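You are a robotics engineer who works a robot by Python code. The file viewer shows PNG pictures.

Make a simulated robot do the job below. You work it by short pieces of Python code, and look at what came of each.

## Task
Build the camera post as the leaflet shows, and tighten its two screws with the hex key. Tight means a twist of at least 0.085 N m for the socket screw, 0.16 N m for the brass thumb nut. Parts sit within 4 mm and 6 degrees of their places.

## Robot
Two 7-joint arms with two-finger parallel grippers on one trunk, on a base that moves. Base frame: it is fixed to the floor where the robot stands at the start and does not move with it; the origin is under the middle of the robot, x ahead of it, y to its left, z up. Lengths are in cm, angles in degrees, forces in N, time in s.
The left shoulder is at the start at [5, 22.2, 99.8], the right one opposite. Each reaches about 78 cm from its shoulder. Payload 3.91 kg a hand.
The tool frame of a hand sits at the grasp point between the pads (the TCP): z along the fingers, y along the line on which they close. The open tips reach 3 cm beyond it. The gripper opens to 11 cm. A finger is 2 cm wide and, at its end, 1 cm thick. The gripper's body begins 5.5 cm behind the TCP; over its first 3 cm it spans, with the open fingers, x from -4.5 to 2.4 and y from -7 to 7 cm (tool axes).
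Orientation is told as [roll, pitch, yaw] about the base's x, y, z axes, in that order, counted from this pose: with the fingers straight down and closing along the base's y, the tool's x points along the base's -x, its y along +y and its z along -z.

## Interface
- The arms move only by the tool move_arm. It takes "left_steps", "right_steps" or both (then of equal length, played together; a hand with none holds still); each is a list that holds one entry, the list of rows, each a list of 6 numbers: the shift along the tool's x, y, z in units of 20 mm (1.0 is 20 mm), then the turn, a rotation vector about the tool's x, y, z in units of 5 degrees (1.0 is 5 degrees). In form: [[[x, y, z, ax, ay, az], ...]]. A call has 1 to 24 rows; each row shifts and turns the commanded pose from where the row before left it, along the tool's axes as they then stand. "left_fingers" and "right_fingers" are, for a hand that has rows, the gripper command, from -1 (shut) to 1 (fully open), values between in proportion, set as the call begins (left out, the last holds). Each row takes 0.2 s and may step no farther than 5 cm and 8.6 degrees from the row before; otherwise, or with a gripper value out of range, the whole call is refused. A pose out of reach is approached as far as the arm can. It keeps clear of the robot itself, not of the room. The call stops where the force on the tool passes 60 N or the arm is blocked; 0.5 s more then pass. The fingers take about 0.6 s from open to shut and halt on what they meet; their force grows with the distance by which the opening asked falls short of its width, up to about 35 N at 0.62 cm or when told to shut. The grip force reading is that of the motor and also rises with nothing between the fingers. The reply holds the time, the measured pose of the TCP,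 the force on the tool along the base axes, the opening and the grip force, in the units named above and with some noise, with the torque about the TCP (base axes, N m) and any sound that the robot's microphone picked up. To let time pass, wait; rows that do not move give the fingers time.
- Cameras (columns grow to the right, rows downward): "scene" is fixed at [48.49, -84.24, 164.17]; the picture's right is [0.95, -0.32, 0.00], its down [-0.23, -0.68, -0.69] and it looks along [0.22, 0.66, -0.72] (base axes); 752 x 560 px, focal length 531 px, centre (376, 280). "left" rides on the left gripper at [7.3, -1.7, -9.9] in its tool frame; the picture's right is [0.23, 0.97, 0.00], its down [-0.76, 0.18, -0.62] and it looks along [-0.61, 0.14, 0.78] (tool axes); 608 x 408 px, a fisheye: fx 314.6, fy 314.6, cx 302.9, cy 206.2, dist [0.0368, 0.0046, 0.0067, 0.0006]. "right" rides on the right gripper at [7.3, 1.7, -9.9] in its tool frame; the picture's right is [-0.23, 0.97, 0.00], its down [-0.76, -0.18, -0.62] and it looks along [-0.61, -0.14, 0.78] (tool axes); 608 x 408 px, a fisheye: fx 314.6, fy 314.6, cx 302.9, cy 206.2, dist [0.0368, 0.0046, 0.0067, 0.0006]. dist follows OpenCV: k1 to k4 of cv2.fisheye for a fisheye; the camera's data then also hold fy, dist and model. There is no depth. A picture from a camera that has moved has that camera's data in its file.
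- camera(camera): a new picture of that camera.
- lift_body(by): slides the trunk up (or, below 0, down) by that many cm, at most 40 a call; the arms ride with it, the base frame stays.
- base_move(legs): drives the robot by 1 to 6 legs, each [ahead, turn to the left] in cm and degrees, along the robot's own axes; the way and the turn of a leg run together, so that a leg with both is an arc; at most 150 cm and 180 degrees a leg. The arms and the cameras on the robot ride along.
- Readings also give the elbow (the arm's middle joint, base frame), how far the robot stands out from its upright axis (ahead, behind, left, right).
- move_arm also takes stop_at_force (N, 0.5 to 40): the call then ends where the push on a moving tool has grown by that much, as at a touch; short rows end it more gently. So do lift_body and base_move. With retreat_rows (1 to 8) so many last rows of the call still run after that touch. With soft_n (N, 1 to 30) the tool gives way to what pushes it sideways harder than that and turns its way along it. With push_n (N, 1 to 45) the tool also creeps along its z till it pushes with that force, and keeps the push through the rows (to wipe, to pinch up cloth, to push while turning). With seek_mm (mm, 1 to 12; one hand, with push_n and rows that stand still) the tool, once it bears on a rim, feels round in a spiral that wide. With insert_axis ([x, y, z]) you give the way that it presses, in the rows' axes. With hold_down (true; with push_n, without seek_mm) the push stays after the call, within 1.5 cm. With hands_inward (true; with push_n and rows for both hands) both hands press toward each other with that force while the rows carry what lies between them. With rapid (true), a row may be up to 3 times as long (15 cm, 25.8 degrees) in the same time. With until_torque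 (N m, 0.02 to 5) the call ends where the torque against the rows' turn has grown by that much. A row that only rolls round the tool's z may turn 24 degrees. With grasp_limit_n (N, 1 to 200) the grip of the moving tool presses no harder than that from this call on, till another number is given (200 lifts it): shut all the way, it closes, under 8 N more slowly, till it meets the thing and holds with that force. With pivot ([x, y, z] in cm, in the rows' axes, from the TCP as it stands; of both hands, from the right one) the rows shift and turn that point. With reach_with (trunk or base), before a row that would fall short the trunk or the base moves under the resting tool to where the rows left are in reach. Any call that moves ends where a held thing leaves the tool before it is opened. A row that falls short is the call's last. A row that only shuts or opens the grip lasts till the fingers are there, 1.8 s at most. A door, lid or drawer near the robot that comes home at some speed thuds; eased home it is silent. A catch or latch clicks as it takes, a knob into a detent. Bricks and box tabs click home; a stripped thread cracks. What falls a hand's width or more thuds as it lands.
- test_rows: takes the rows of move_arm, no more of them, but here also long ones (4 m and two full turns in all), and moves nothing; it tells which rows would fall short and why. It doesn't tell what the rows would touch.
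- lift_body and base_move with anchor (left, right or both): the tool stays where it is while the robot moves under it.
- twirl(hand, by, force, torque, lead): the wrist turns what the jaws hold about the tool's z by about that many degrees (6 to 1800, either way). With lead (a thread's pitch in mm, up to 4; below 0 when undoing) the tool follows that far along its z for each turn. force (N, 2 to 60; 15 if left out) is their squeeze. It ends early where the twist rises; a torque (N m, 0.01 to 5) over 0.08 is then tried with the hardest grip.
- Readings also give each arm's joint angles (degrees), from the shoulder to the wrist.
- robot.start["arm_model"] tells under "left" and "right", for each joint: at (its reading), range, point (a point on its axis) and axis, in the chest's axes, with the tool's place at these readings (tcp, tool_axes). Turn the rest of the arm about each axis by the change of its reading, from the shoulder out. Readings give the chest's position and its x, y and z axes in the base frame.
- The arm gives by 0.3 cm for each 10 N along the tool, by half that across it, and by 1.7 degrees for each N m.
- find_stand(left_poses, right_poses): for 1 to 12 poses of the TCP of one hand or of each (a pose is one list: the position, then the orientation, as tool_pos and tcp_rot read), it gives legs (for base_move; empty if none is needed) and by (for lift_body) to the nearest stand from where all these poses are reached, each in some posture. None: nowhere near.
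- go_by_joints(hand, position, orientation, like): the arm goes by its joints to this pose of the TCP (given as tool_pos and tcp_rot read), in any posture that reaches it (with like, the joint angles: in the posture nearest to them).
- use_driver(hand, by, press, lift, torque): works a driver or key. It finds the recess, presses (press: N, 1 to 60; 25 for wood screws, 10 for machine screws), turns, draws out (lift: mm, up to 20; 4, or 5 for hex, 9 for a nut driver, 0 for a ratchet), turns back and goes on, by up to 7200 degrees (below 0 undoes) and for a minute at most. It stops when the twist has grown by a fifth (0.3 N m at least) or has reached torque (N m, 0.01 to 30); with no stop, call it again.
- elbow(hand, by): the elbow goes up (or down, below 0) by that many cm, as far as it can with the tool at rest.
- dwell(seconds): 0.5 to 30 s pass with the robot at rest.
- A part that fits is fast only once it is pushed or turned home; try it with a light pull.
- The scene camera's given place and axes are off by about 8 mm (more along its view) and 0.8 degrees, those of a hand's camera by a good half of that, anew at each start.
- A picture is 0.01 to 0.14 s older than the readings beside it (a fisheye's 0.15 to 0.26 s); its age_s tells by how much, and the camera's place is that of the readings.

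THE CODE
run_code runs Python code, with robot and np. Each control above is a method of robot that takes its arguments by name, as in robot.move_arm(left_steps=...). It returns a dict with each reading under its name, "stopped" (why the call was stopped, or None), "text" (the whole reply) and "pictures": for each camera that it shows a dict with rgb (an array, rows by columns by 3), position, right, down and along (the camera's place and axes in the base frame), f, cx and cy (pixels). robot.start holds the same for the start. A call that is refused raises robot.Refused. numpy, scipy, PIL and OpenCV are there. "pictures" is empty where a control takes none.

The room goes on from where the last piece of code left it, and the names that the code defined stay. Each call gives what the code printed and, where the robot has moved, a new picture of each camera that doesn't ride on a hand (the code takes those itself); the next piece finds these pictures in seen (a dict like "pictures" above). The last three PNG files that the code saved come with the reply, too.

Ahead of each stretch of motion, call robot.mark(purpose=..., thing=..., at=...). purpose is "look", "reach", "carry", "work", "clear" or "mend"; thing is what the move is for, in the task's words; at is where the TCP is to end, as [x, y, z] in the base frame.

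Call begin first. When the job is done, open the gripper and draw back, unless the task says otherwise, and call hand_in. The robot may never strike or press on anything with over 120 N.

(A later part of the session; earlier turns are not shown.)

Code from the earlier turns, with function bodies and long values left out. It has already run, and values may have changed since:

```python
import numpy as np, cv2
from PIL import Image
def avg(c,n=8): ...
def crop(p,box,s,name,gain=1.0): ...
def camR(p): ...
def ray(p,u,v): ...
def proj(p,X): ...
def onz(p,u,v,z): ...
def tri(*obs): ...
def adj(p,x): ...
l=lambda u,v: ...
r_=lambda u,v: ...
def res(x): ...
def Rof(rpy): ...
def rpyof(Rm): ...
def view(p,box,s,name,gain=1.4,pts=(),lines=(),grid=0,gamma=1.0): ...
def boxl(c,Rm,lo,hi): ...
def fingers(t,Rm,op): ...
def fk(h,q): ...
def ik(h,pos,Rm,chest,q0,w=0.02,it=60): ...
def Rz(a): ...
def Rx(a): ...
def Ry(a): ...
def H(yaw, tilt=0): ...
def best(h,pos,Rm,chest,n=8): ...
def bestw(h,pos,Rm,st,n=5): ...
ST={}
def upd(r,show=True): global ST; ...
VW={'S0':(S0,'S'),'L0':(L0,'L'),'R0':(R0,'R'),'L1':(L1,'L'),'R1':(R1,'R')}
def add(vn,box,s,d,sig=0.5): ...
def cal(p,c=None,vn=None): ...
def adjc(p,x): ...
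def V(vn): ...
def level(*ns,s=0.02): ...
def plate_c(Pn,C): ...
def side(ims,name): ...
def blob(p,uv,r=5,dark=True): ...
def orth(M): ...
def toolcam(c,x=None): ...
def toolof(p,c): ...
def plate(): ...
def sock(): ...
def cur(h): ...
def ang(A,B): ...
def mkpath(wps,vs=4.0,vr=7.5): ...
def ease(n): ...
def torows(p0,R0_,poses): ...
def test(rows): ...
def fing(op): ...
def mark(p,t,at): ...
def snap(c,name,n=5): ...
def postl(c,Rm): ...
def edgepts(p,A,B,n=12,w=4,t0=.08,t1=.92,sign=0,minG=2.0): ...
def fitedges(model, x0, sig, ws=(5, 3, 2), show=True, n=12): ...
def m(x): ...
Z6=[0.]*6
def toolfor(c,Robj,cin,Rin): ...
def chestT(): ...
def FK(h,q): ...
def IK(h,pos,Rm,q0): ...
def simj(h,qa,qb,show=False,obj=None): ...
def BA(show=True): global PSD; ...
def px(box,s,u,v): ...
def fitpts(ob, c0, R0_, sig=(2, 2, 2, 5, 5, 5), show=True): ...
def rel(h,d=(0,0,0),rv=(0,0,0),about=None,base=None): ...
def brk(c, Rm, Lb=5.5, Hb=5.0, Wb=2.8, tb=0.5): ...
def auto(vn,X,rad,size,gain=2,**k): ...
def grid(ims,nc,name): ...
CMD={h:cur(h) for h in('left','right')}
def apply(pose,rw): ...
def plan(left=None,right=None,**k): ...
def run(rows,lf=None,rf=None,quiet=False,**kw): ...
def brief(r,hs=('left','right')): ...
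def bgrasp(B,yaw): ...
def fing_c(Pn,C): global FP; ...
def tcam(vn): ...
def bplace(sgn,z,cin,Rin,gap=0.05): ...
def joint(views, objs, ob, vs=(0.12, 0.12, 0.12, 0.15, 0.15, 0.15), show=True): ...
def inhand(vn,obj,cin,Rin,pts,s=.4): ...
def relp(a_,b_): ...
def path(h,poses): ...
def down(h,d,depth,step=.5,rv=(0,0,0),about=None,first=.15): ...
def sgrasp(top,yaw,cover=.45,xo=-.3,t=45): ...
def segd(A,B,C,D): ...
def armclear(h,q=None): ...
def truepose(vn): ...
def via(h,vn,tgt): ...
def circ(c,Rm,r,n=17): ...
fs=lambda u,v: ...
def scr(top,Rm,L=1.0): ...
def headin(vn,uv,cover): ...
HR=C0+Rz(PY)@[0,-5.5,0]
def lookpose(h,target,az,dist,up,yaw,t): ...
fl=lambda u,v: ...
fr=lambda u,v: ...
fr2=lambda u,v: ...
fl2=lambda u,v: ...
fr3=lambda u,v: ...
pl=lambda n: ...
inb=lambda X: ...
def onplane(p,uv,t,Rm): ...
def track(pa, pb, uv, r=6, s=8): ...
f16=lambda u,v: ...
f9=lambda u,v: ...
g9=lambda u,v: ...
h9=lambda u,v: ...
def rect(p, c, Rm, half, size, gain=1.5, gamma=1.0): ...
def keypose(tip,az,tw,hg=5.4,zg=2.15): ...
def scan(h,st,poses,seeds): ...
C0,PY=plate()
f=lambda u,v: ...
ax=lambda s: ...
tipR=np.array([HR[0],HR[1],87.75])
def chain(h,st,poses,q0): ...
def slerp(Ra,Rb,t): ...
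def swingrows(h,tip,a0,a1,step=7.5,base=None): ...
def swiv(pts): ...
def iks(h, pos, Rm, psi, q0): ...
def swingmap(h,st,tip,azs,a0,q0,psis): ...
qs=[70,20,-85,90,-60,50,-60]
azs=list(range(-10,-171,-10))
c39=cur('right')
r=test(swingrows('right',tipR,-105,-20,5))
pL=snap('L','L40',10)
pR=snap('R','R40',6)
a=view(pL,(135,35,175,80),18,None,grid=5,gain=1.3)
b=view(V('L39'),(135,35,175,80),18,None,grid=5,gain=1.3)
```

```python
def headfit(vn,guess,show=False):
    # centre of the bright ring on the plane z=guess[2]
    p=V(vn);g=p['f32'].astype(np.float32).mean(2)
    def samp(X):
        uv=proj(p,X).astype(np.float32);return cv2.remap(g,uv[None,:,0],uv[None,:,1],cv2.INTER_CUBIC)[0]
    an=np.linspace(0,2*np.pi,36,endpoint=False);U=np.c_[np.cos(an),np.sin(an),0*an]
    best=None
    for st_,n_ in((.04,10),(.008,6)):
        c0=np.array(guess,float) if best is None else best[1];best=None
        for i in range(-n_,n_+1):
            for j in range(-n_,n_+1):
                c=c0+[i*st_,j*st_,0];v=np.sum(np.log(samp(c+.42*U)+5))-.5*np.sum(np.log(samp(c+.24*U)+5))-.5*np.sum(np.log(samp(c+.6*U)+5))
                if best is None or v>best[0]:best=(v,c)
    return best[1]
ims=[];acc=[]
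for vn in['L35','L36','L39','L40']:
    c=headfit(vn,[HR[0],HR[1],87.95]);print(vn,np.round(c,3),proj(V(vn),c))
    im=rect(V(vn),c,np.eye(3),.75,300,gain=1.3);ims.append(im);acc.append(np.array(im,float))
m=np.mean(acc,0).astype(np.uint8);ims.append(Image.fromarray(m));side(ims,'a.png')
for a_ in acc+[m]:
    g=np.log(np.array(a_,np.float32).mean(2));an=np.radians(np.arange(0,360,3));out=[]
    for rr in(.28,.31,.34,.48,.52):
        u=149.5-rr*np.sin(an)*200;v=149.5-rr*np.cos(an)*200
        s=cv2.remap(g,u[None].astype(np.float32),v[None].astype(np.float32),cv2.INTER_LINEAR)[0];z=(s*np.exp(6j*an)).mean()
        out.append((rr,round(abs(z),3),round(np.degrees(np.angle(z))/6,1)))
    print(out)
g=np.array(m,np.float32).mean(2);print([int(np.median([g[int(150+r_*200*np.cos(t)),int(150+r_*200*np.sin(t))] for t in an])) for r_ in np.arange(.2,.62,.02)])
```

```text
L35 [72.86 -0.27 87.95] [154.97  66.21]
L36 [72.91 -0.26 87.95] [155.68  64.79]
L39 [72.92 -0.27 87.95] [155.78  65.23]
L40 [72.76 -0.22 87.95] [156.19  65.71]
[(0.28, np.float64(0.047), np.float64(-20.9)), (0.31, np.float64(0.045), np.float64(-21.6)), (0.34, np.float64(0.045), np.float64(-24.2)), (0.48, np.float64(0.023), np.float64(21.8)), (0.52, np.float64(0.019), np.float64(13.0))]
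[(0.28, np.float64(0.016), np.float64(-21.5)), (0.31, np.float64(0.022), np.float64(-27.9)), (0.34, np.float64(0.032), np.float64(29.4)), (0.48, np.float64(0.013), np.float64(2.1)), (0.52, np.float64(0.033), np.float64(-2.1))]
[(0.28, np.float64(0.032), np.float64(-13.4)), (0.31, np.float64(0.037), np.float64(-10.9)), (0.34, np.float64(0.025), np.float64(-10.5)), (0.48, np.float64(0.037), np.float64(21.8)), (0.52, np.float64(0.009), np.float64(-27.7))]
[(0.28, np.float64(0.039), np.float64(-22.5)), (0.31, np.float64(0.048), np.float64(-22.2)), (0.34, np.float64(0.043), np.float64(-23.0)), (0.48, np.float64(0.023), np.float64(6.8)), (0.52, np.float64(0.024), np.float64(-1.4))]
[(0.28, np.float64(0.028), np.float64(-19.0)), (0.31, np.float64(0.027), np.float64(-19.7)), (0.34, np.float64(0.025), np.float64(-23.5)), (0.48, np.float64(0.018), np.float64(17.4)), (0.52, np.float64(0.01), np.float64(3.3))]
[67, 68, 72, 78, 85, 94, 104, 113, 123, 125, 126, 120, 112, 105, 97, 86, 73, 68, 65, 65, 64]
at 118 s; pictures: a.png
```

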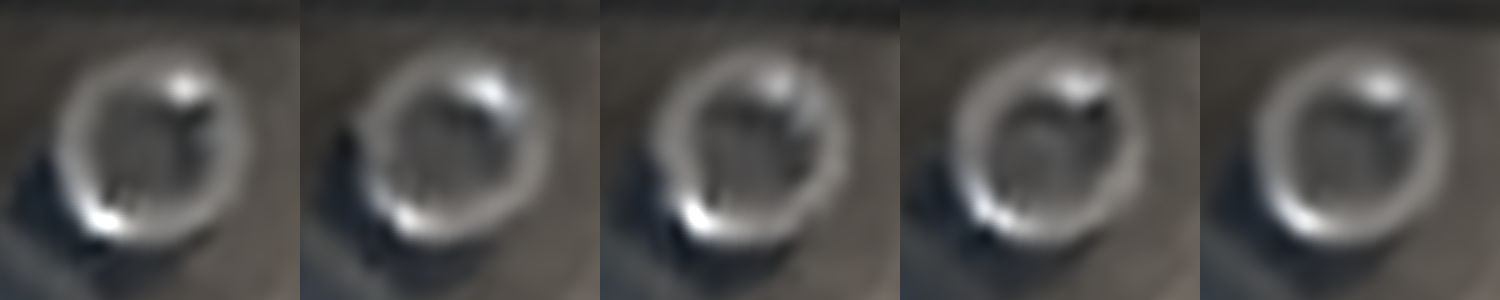

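```python
def camat(h,pos,Ro):
    c='L' if h=='left' else 'R';pp=dict(toolcam(c));pp['position']=np.array(pos)+Ro@pp['position'];pp['right'],pp['down'],pp['along']=(Ro@camR(toolcam(c))).T;return pp
HT=np.array([72.8,-0.23,87.95])
for pos,Ro in[((62.7,9.8,96.8),H(105,-40)),((62.5,9.5,96.0),H(108,-42)),((62.0,9.8,95.5),H(110,-44))]:
    pp=camat('left',pos,Ro);d=pp['position']-HT
    print(np.round(pp['position'],1),proj(pp,HT),proj(pp,HT+[0,0,4.5]),np.linalg.norm(d),'tips',np.round(pos+2.8*Ro[:,2],1))
    k=-1.4/(Rz(-PY)@d)[0];l=Rz(-PY)@d*k;print('  sight over gusset',1.4+l[2]-(.5+5*(5.5-4+l[1])/5.5))
    o=chain('left',(34.2,-14.3,-1,97.1),[(np.array(pos),Ro)],ST['left_joint angles'])[0];print('  ',np.round(o[0]),round(o[1],2))
def keyl(p,Rm,tip,ax):
    ax=np.array(ax)/np.linalg.norm(ax);yv=np.array([0,1.,0]);n=np.cross(yv,ax);n/=np.linalg.norm(n);yv=np.cross(ax,n);L=[]
    cs=[.289*(np.cos(a)*yv+np.sin(a)*n) for a in np.radians(np.arange(0,361,60))]
    L.append([p+Rm@(np.array(tip)+c) for c in cs])
    for c in cs[:6]:L.append([p+Rm@(np.array(tip)+c),p+Rm@(np.array(tip)+c+8*ax)])
    return L
ax0=np.array([np.cos(np.radians(20.1)),0,-np.sin(np.radians(20.1))])
c40=toolof(VW['R40'][0],'R');print(c40[0],cur('right')[0])
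p_,R_=cur('right')
fl=boxl(p_,R_,(-1,-1.215,0),(1,-.215,2.8))
view(V('L40'),(95,0,185,80),13,'a.png',grid=10,gain=1.5,lines=keyl(p_,R_,(-4.98,0,4.23),ax0)+fl+circ(HT,np.eye(3),.5))
tc=tcam('R40');view(tc,(235,90,335,190),10,'b.png',gain=2.2,lines=keyl(np.zeros(3),np.eye(3),(-4.98,0,4.23),ax0)+boxl(np.zeros(3),np.eye(3),(-1,.215,0),(1,1.215,2.8)))
```

```text
[ 64.4  10.6 109.6] [223.19  31.7 ] [217.3   -4.48] 25.580657905458875 tips [63.2  8.1 94.7]
  sight over gusset 1.4303687308496342
   [ 84.  95. -50. 131. -45.  80. -30.] 0.0
[ 64.   10.8 108.7] [227.01  31.59] [222.48  -7.26] 25.115553164990413 tips [63.1  7.7 93.9]
  sight over gusset 1.2062169196806325
   [ 82.  99. -50. 133. -45.  75. -30.] 0.0
[ 63.3  11.5 108.2] [229.31  27.02] [226.04 -14.12] 25.281445261102874 tips [62.7  8.  93.5]
  sight over gusset 0.9214967584145404
   [ 81. 104. -51. 135. -43.  71. -33.] 0.0
[72.11 -2.31 95.95] [72.11 -2.47 96.08]
at 118 s; pictures: a.png, b.png
```

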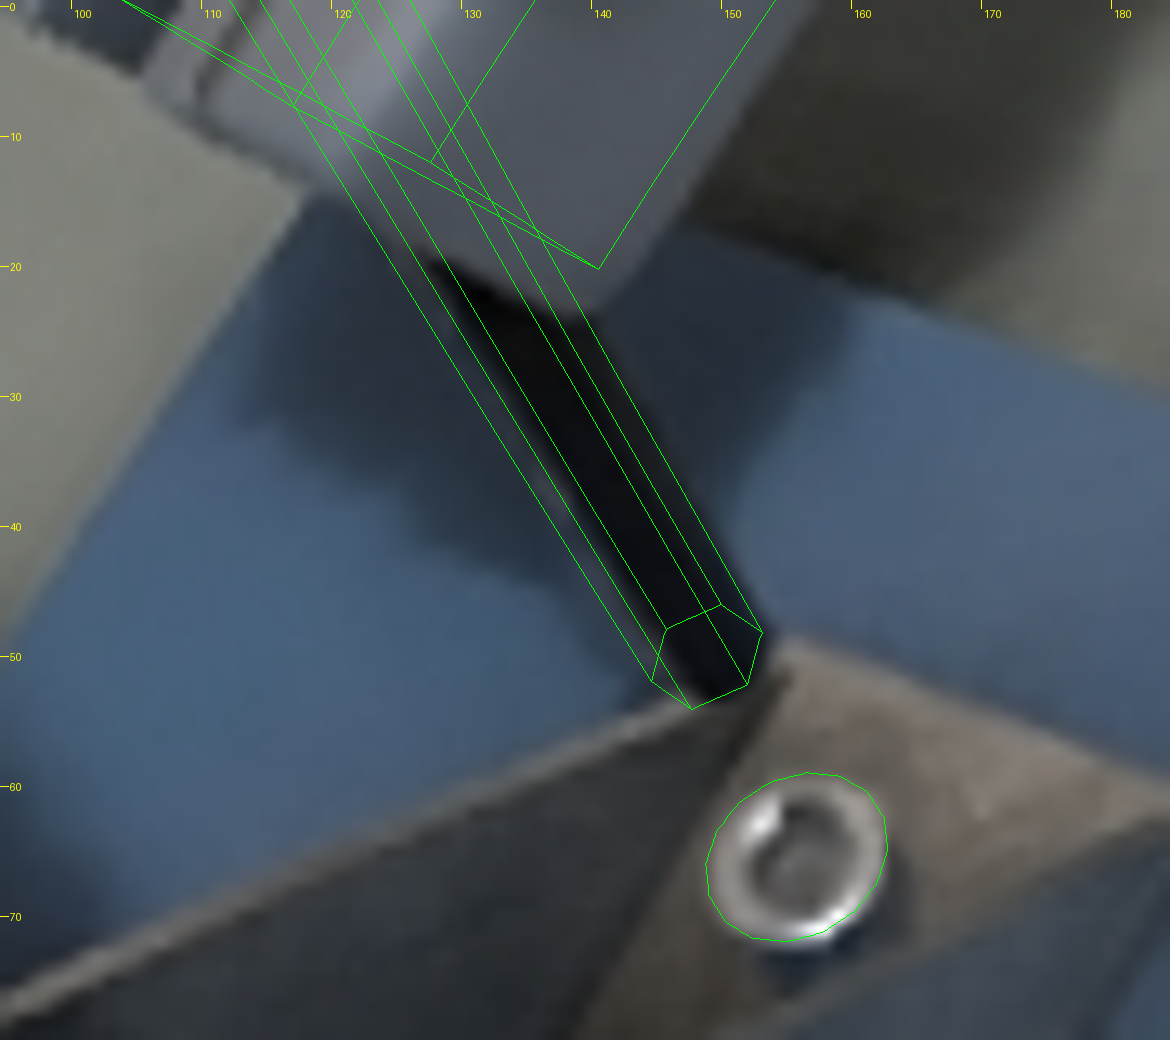

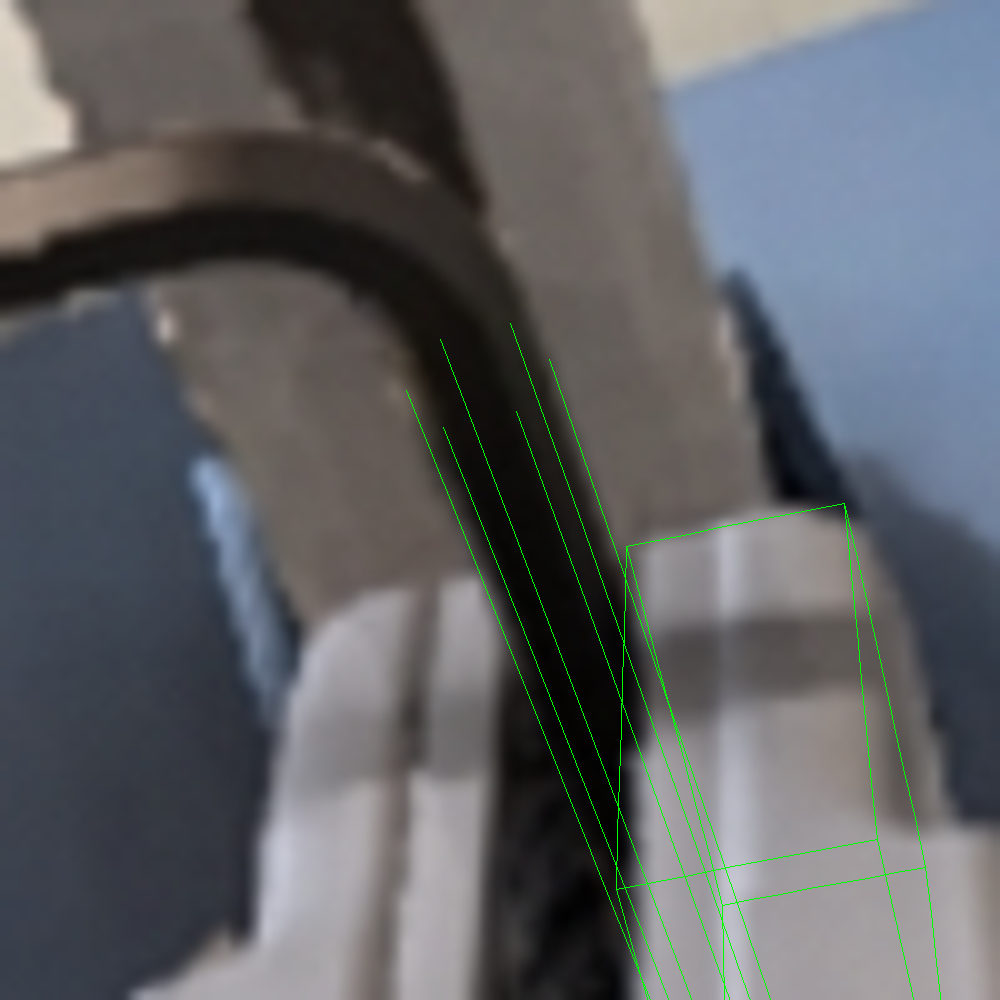

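```python
KT=np.array([-5.0,0,4.15])
def ktip(h,c=None):
    p,Rm=c or cur(h);return p+Rm@KT
def kpose(tip,az):
    Rm=H(az,-69.9);return np.array(tip)-Rm@KT,Rm
Lo=(np.array([62.6,10.0,96.6]),H(98,-46))
pp=camat('left',*Lo);d=pp['position']-HT
print(np.round(pp['position'],1),proj(pp,HT),proj(pp,HT+[0,0,4.5]),np.linalg.norm(d),'tips',np.round(Lo[0]+2.8*Lo[1][:,2],1))
k=-1.4/(Rz(-PY)@d)[0];l=Rz(-PY)@d*k;print('  sight over gusset',1.4+l[2]-(.5+5*(5.5-4+l[1])/5.5))
T0=kpose(HT+[0,0,.8],-80)
mark('carry','hex key',T0[0])
r=upd(robot.elbow(hand='right',by=-6),False);brief(r,['right'])
CMD['right']=cur('right')
rows=plan(left=[Lo],right=[kpose(ktip('right')+[0,.2,0],-92),T0],vs=1.5,vr=5)
r=test(rows)
if 'every row' in r['text']:
    r=run(rows,lf=.4)
    pL=snap('L','L41',8);pR=snap('R','R41')
    c=headfit('L41',HT);print('head',c,'tip',ktip('right'))
    auto(pL,HT+[0,0,1],3,1000,gain=1.5,lines=keyl(*cur('right'),KT,ax0)+circ(c,np.eye(3),.5),grid=10).save('a.png')
```

```text
[ 64.2  11.9 109.3] [199.9   53.83] [191.32  16.63] 25.978627709024504 tips [62.9  8.  94.7]
  sight over gusset 1.1517605277467204
t 118.8 stopped: None
  right [72.12, -2.49, 96.04] [0.8, 69.5, -104.8] F [0.5, 0.3, -0.5] T [0.0, 0.0, 0.02] op 0.43 gf 34.7 
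    q [98.6, 26.3, -87.5, 117.7, -114.6, 27.5, 36.8] elb [65.91, -48.33, 101.55]
{'left': 7, 'right': 7} every row is in reach
t 120.6 stopped: None
  left [62.65, 10.05, 96.51] [0.2, 45.7, 98.2] F [-0.5, 0.3, -0.3] T [-0.02, 0.01, 0.01] op 0.39 gf 0.1 
    q [91.0, 96.3, -61.7, 128.0, -39.6, 78.9, -42.1] elb [38.46, 37.6, 98.16]
  right [73.13, -2.33, 94.98] [0.4, 70.1, -79.2] F [0.1, -0.2, -0.3] T [-0.03, 0.01, 0.01] op 0.43 gf 34.6 
    q [83.1, 21.5, -73.6, 98.1, -57.1, 43.1, -38.8] elb [66.93, -46.05, 94.21]
  err left [ 0.05  0.05 -0.09] [0.28 0.18 0.06]
  err right [-0.05  0.05  0.11] [ 0.22 -0.1   0.42]
head [72.88 -0.38 87.95] tip [72.75 -0.16 88.87]
at 121 s; pictures: scene, a.png
```

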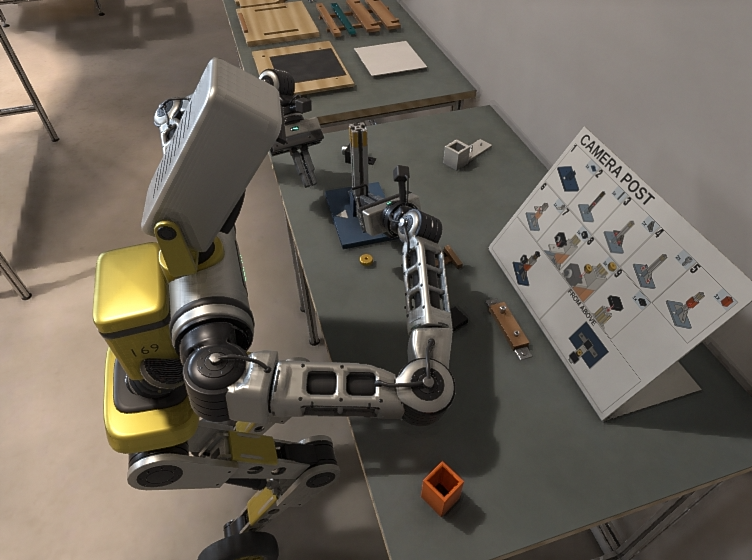

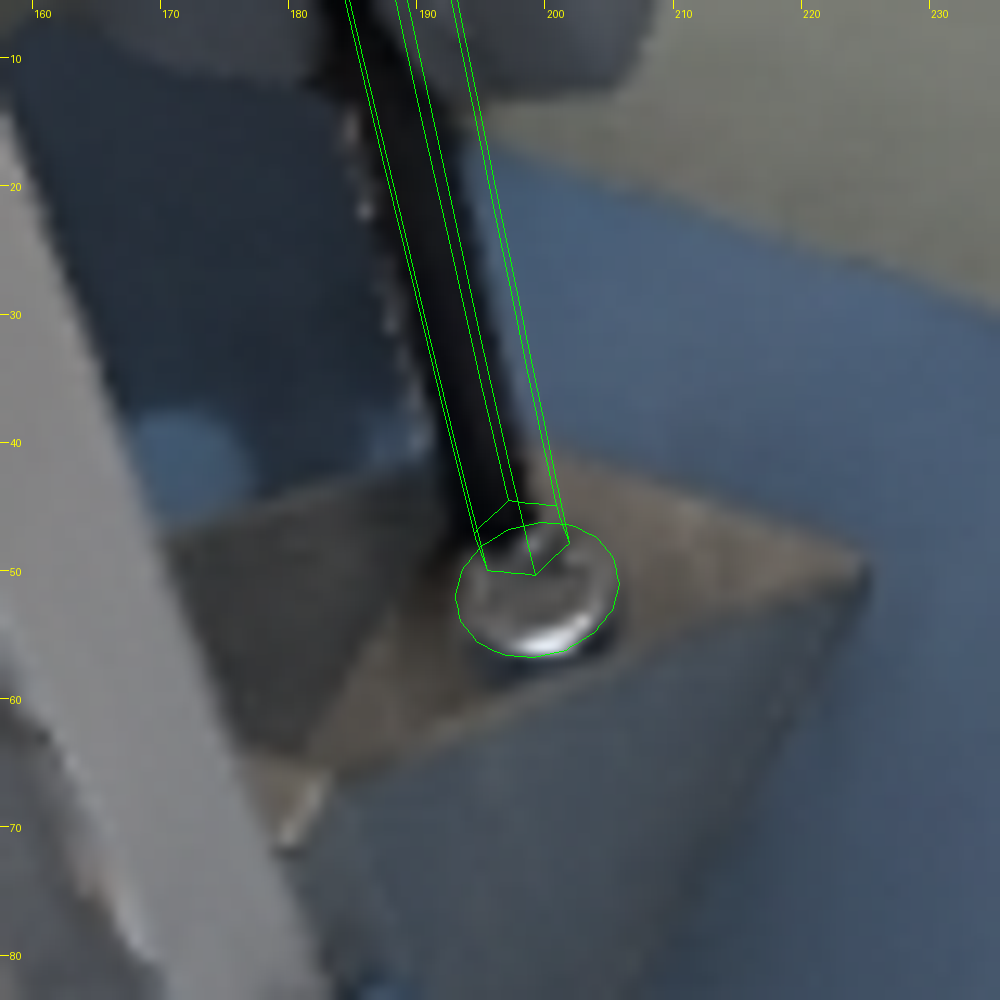

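```python
def still(h,n=2): return {h:[list(Z6) if not isinstance(Z6[0],list) else list(Z6[0])]*n}
def go(h,ws,n=2,**k):
    rows=path(h,ws);rows[h]+=[[0.]*6]*n;r=run(rows,quiet=True,**k)
    print('t',r['time'],r['stopped'],'tip',np.round(ktip(h),2),'cmd',np.round(ktip(h,CMD[h]),2),'F',r.get(h+'_mean force'),'T',r[h+'_ft_torque'],'op',r[h+'_opening'],'elb',r[h+'_elbow'],'q',r[h+'_joint angles'])
    known=('time','left_','right_','trunk travel','robot x','stands out','chest ','left joints allow','right joints allow','stopped in')
    for ln in r['text'].split('\n'):
        if not ln.startswith(known): print('  >',ln)
    return r
def mv(h,d=(0,0,0),a=0,base=None):
    b=base or CMD[h];return rel(h,d,(0,0,a),ktip(h,b),base=b)
mark('work','hex key into right socket screw',kpose(HT,-80)[0])
r=go('right',[mv('right',(-.14,-.10,-.25)),mv('right',(-.14,-.10,-.5)),mv('right',(-.14,-.10,-.7))])
pL=snap('L','L42',8)
BX=(182,30,218,66)
side([view(V(v),BX,20,None,gain=1.8,grid=5) for v in('L41','L42')],'a.png')
```

```text
t 121.7 None tip [72.72 -0.22 88.14] cmd [72.66 -0.33 88.05] F [0.2, -0.31, 0.8] T [-0.02, 0.01, 0.01] op 0.43 elb [66.7, -46.13, 93.7] q [82.3, 21.8, -74.0, 98.7, -57.7, 42.4, -39.2]
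at 122 s; pictures: scene, a.png
```

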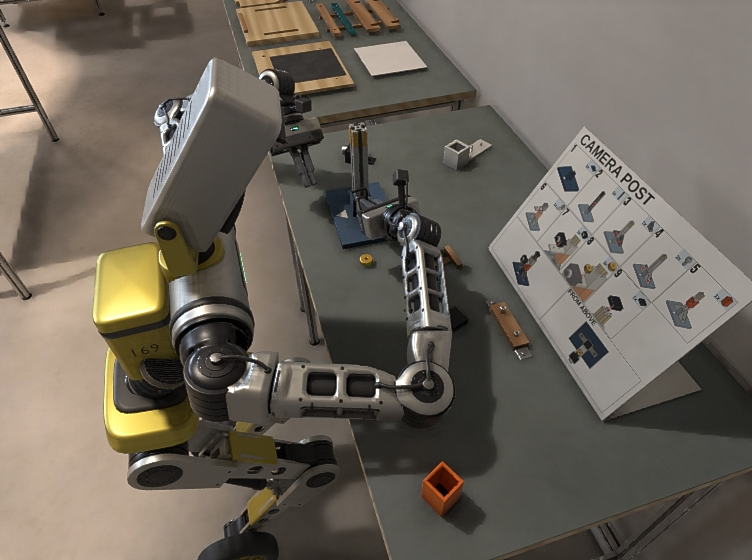

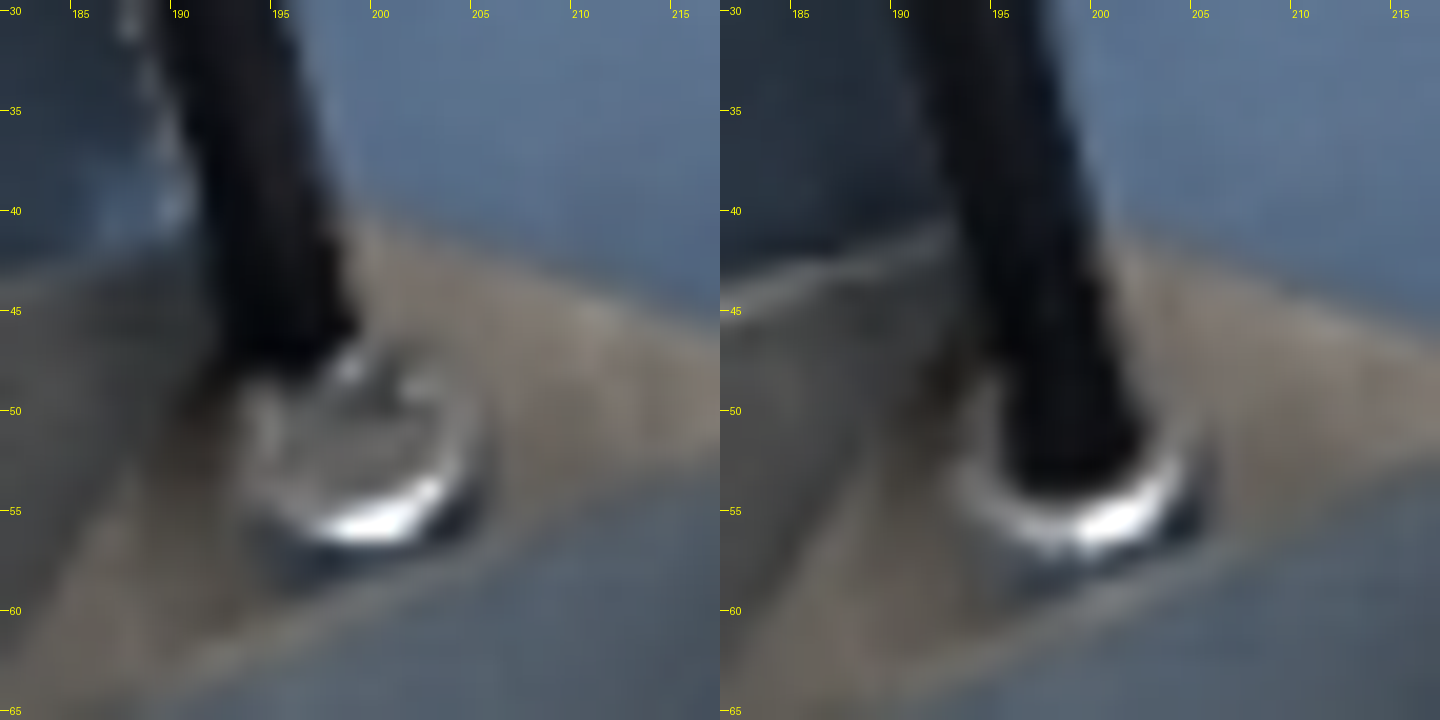

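```python
r=go('right',[mv('right',(0,0,-.1)),mv('right',(0,0,-.2))],n=3)
pL=snap('L','L43',8)
side([view(V(v),BX,20,None,gain=1.8,grid=5) for v in('L42','L43')],'a.png')
```

```text
t 122.8 None tip [72.65 -0.14 87.94] cmd [72.66 -0.33 87.85] F [2.21, 1.65, 3.96] T [0.18, -0.08, -0.06] op 0.43 elb [66.7, -46.42, 93.62] q [81.9, 22.1, -73.9, 99.2, -57.9, 41.8, -39.4]
at 123 s; pictures: scene, a.png
```

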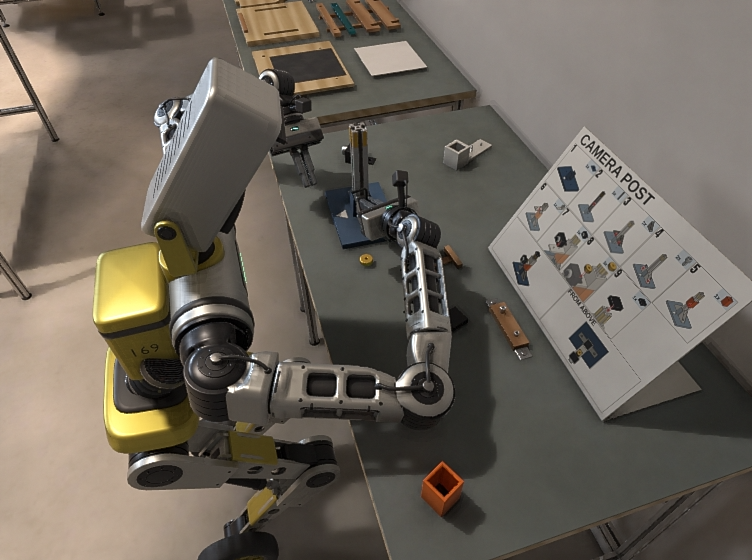

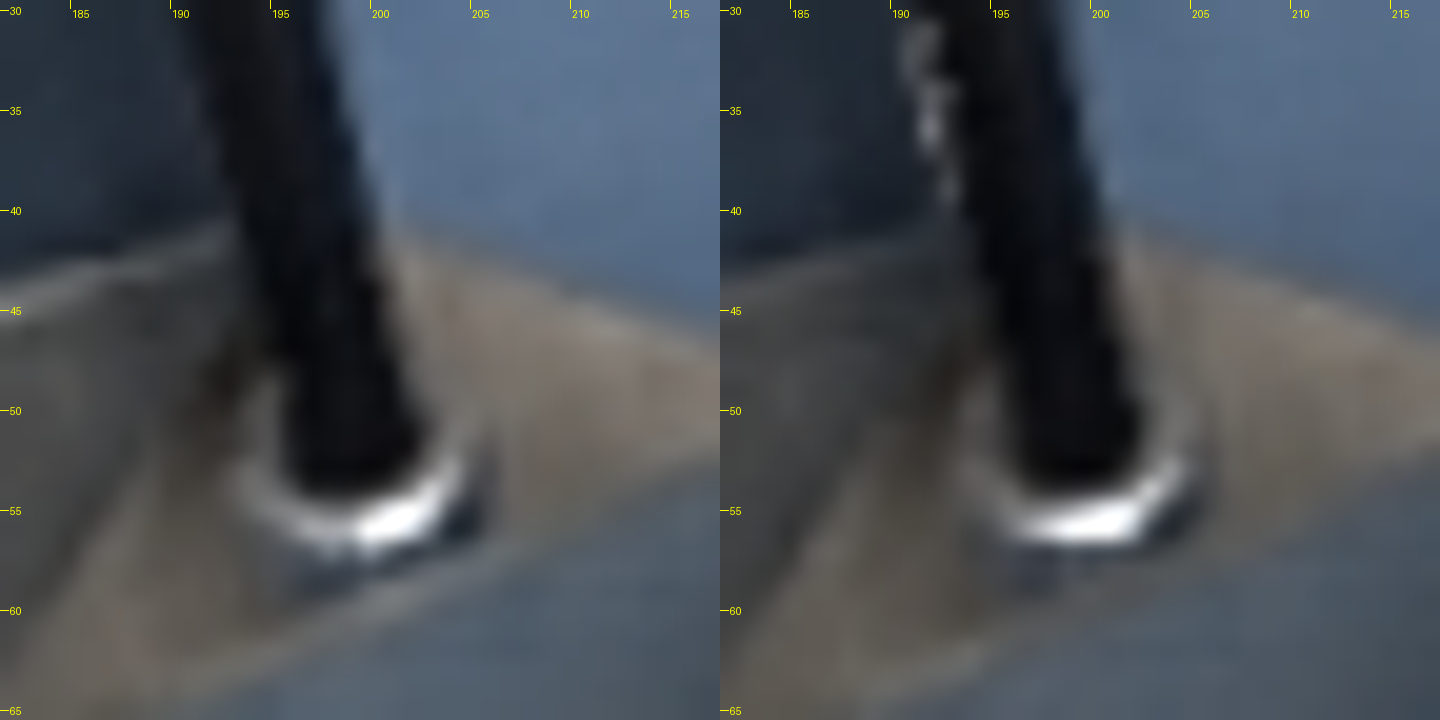

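```python
side([view(V(v),(165,0,225,62),8,None,gain=2.2,grid=10) for v in('L41','L42','L43')],'a.png')
for v in('L41','L42','L43'):
    g=V(v)['f32'].astype(float)
    print(v,np.round(g[8:28,198:203,1].mean(1)).astype(int))
print([ (v,np.round(toolof(VW[v][0],'R')[0],2)) for v in('R41',)])
print(robot.dwell.__doc__)
```

```text
L41 [43 42 42 41 39 48 67 68 67 66 64 61 61 62 61 62 62 62 61 62]
L42 [93 94 90 65 49 43 41 40 37 35 34 33 33 42 54 57 58 59 60 60]
L43 [92 84 50 38 36 35 34 33 35 36 33 32 34 45 50 51 51 51 52 51]
[('R41', array([73.18, -2.48, 94.9 ]))]
None
at 123 s; pictures: a.png
```

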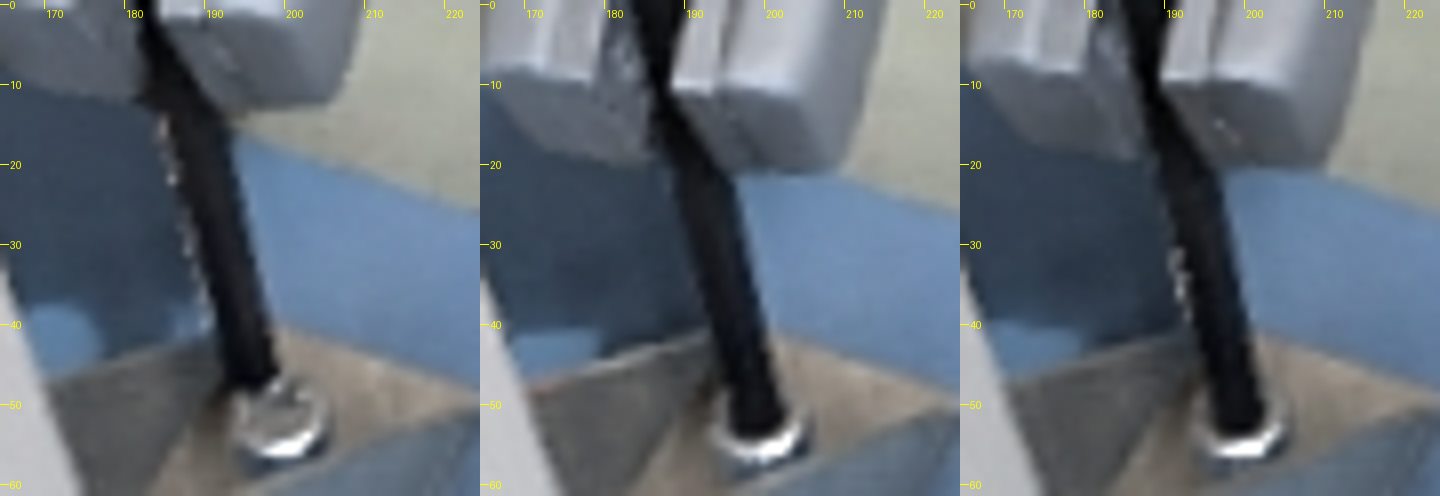

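```python
def fshift(v,ref='L42',box=(190,4,216,26)):
    a_=V(ref)['f32'].astype(np.float32).mean(2);b_=V(v)['f32'].astype(np.float32).mean(2)
    return None
b=mv('right',(.05,.05,0))
r=go('right',[mv('right',a=-4*k,base=b) for k in range(1,6)],n=3)
pL=snap('L','L44',8)
side([view(V(v),(165,0,225,62),11,None,gain=2.0,grid=10) for v in('L43','L44')],'a.png')
```

```text
t 124.5 None tip [72.77 -0.21 87.74] cmd [72.71 -0.28 87.85] F [-0.18, 0.78, 0.25] T [0.02, -0.02, -0.02] op 0.43 elb [65.36, -48.21, 103.04] q [103.3, 26.3, -97.0, 114.6, -100.0, 15.1, 21.7]
at 125 s; pictures: scene, a.png
```

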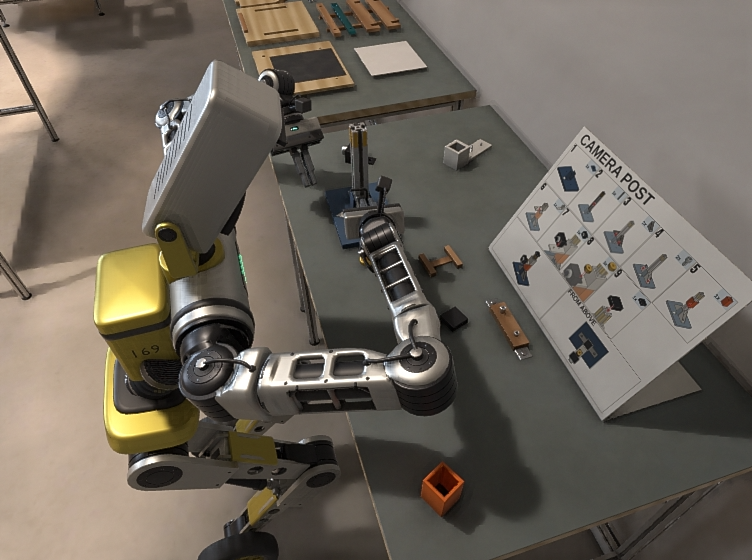

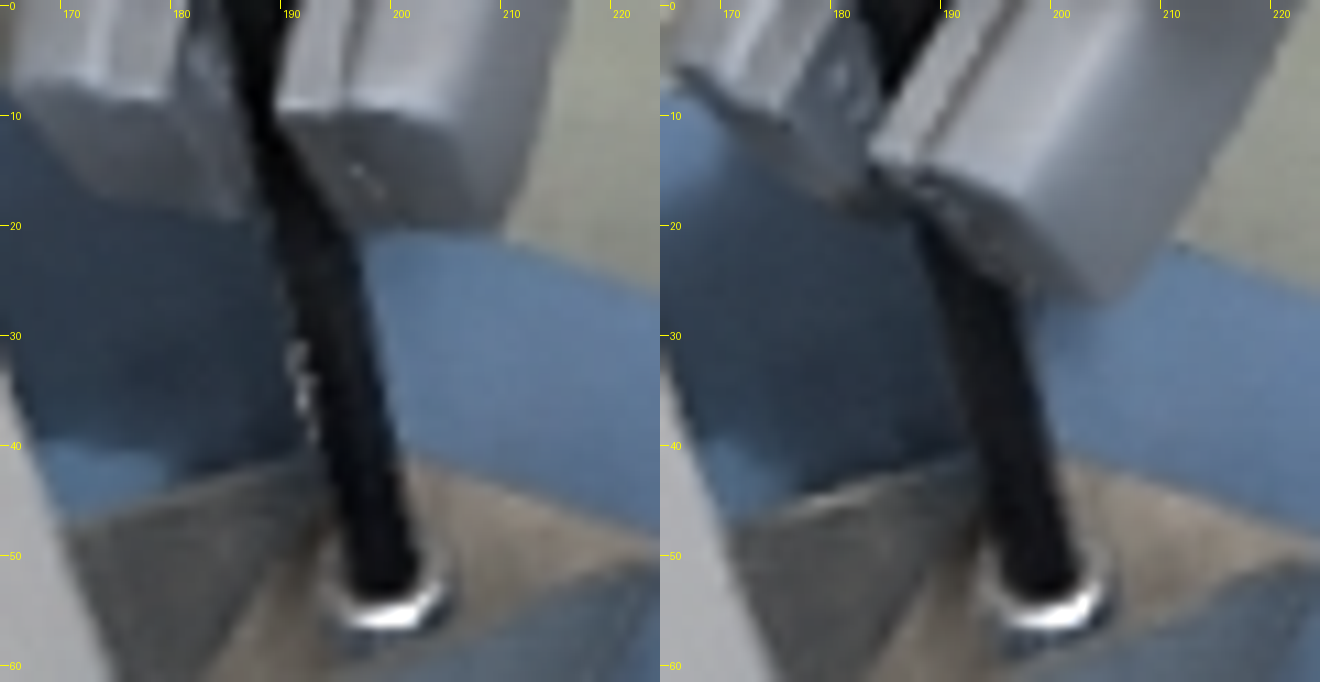

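```python
def azof(c): return np.degrees(np.arctan2(-c[1][1,2],-c[1][0,2]))
LOG=[]
def log(h): LOG.append((azof(CMD[h]),ktip(h,CMD[h]),ktip(h),ST.get(h+'_mean force'),ST[h+'_ft_torque']))
r=go('right',[mv('right',(0,-0.0,-.1),-4),mv('right',(0,-0.0,-.2),-8),mv('right',(0,0,-.2),-12),mv('right',(0,0,-.2),-16),mv('right',(0,0,-.2),-20)],n=3);log('right')
pL=snap('L','L45',8)
side([view(V(v),(165,0,225,62),11,None,gain=2.0,grid=10) for v in('L44','L45')],'a.png')
```

```text
t 126.2 None tip [72.68 -0.2  87.76] cmd [72.71 -0.28 87.65] F [0.11, 0.51, 2.17] T [0.09, -0.06, -0.01] op 0.43 elb [67.42, -45.8, 97.43] q [90.5, 21.2, -83.2, 124.6, -143.1, 48.8, 62.9]
at 126 s; pictures: scene, a.png
```

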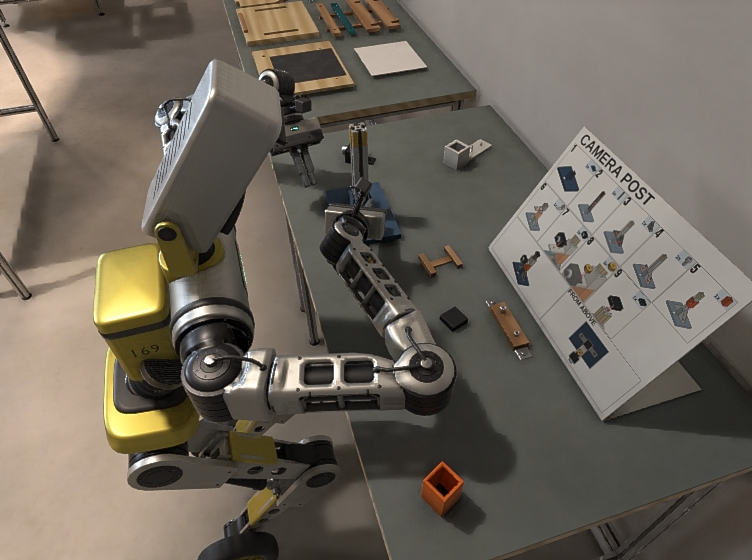

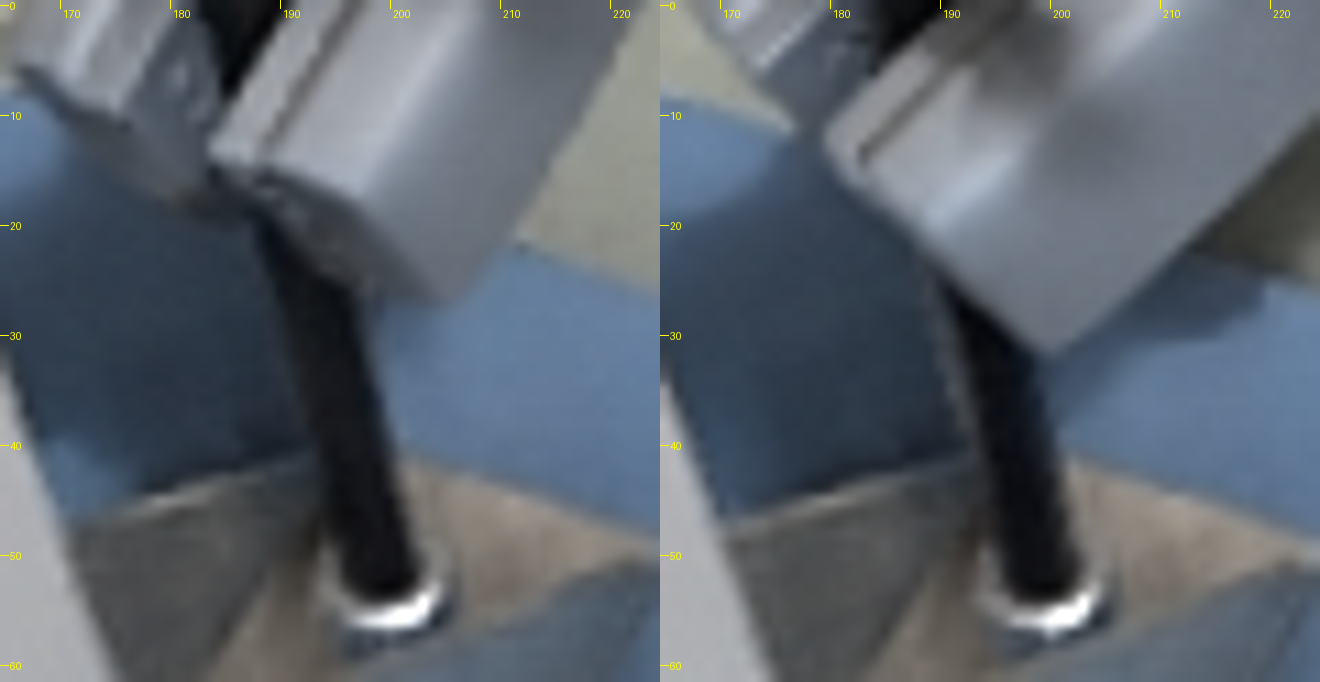

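```python
r=go('right',[mv('right',(0,0,-min(.1,.05*k)),-37*k/7) for k in range(1,8)],n=3);log('right')
pL=snap('L','L46',8)
view(V('L46'),(0,0,608,408),1.8,'b.png')
side([view(V(v),(165,0,225,62),11,None,gain=2.0,grid=10) for v in('L45','L46')],'a.png');print(ST['chest position'])
```

```text
t 128.3 None tip [72.7  -0.23 87.71] cmd [72.71 -0.28 87.55] F [1.66, 1.38, 6.96] T [0.14, -0.22, 0.03] op 0.43 elb [68.13, -33.74, 100.78] q [97.8, -2.9, -87.1, 120.7, -152.2, 98.0, 95.3]
[34.11, -14.37, 96.69]
at 128 s; pictures: scene, b.png, a.png
```

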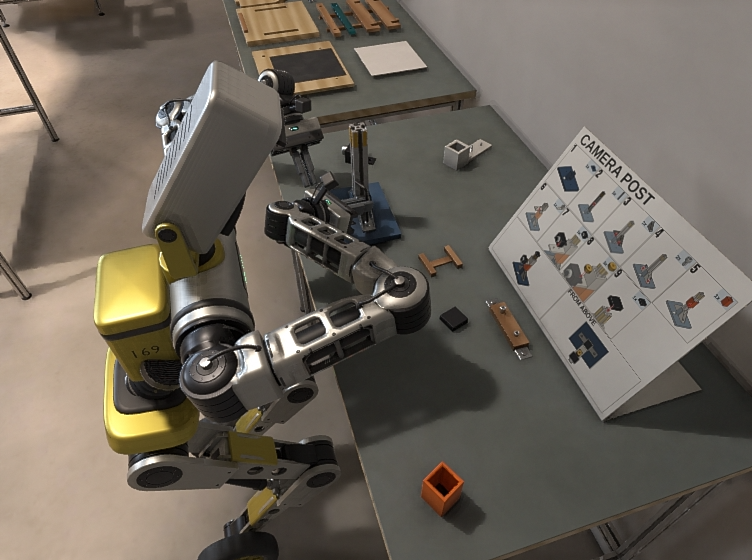

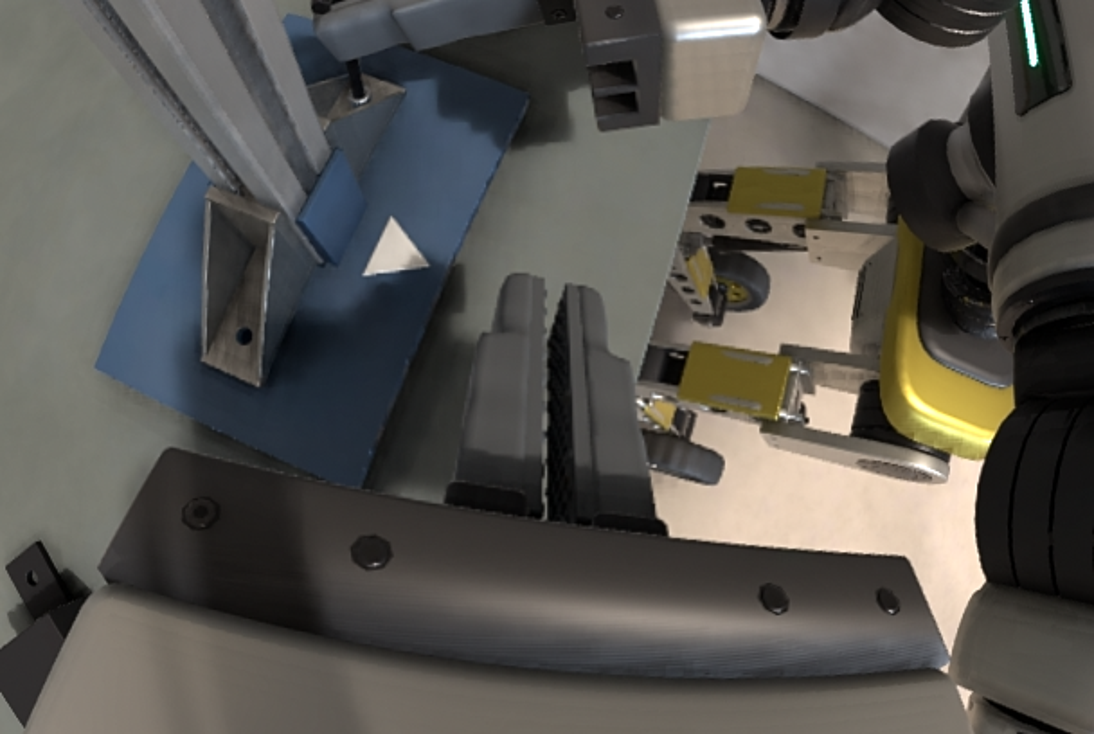

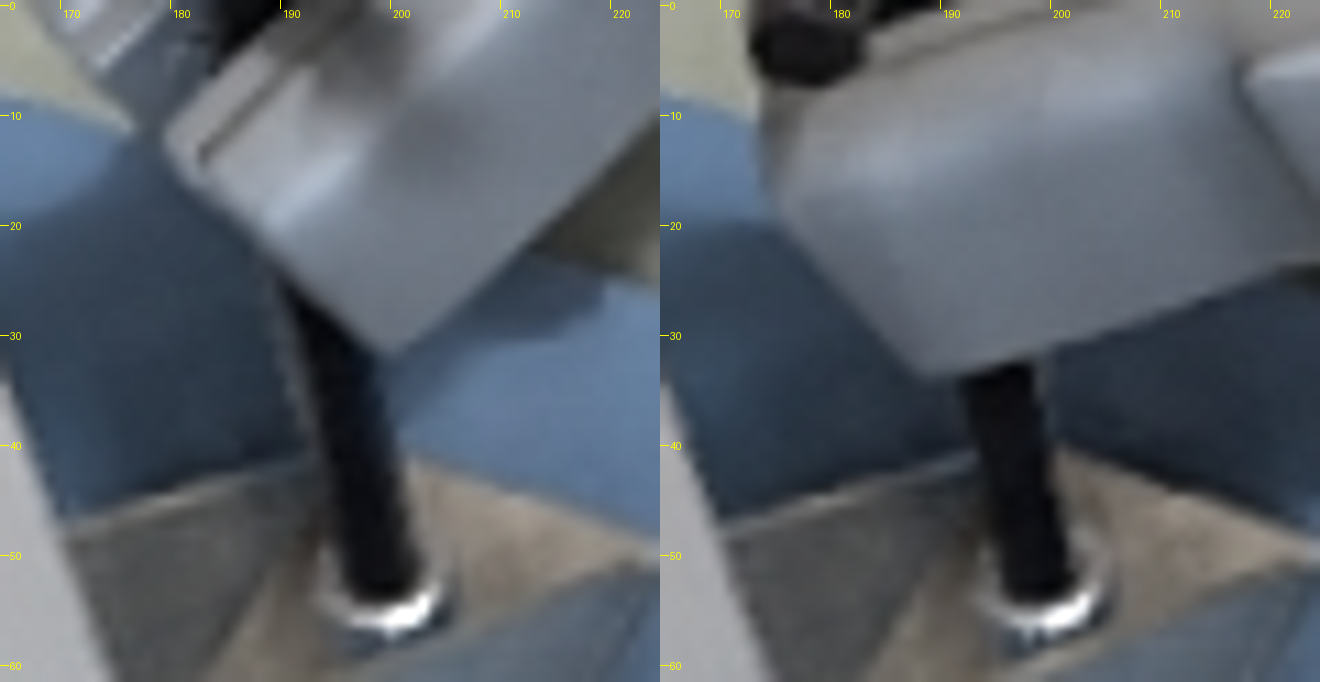

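```python
def kp(h,xyz,az):
    # commanded pose with the key tip at xyz and the hand at azimuth az, from the tracked command
    b=CMD[h];da=(az-azof(b)+180)%360-180;Rm=Rz(da)@b[1];return np.array(xyz,float)-Rm@KT,Rm
def arc(h,xyzs,azs_):
    b=CMD[h];a0=azof(b);a0+=360*np.round((azs_[0]-a0)/360)
    return [(np.array(x,float)-Rz(a-a0)@b[1]@KT,Rz(a-a0)@b[1]) for x,a in zip(xyzs,azs_)]
def ramp(a0,a1,vmax=8.3):
    n=int(np.ceil(abs(a1-a0)/vmax+1.2));w=np.ones(n);w[0]=w[-1]=.4;return a0+(a1-a0)*np.cumsum(w)/w.sum()
XY=[72.71,-0.28]
az_=ramp(-157,-32);n=len(az_)
zs=[88.0,88.45]+[88.7]*(n-2)+[88.55,88.4]+[88.25]
r=go('right',arc('right',[XY+[z] for z in zs],[-157,-157]+list(az_)+[-32]),n=2)
pL=snap('L','L47',8)
side([view(V(v),BX,20,None,gain=1.8,grid=5) for v in('L42','L47')],'a.png')
```

```text
t 132.9 None tip [72.77 -0.31 88.35] cmd [72.71 -0.28 88.25] F [-0.14, -0.36, 0.13] T [0.01, 0.01, 0.01] op 0.43 elb [66.25, -27.03, 104.09] q [107.0, -16.5, -134.0, 32.9, -153.7, -106.1, 73.6]
at 133 s; pictures: scene, a.png
```

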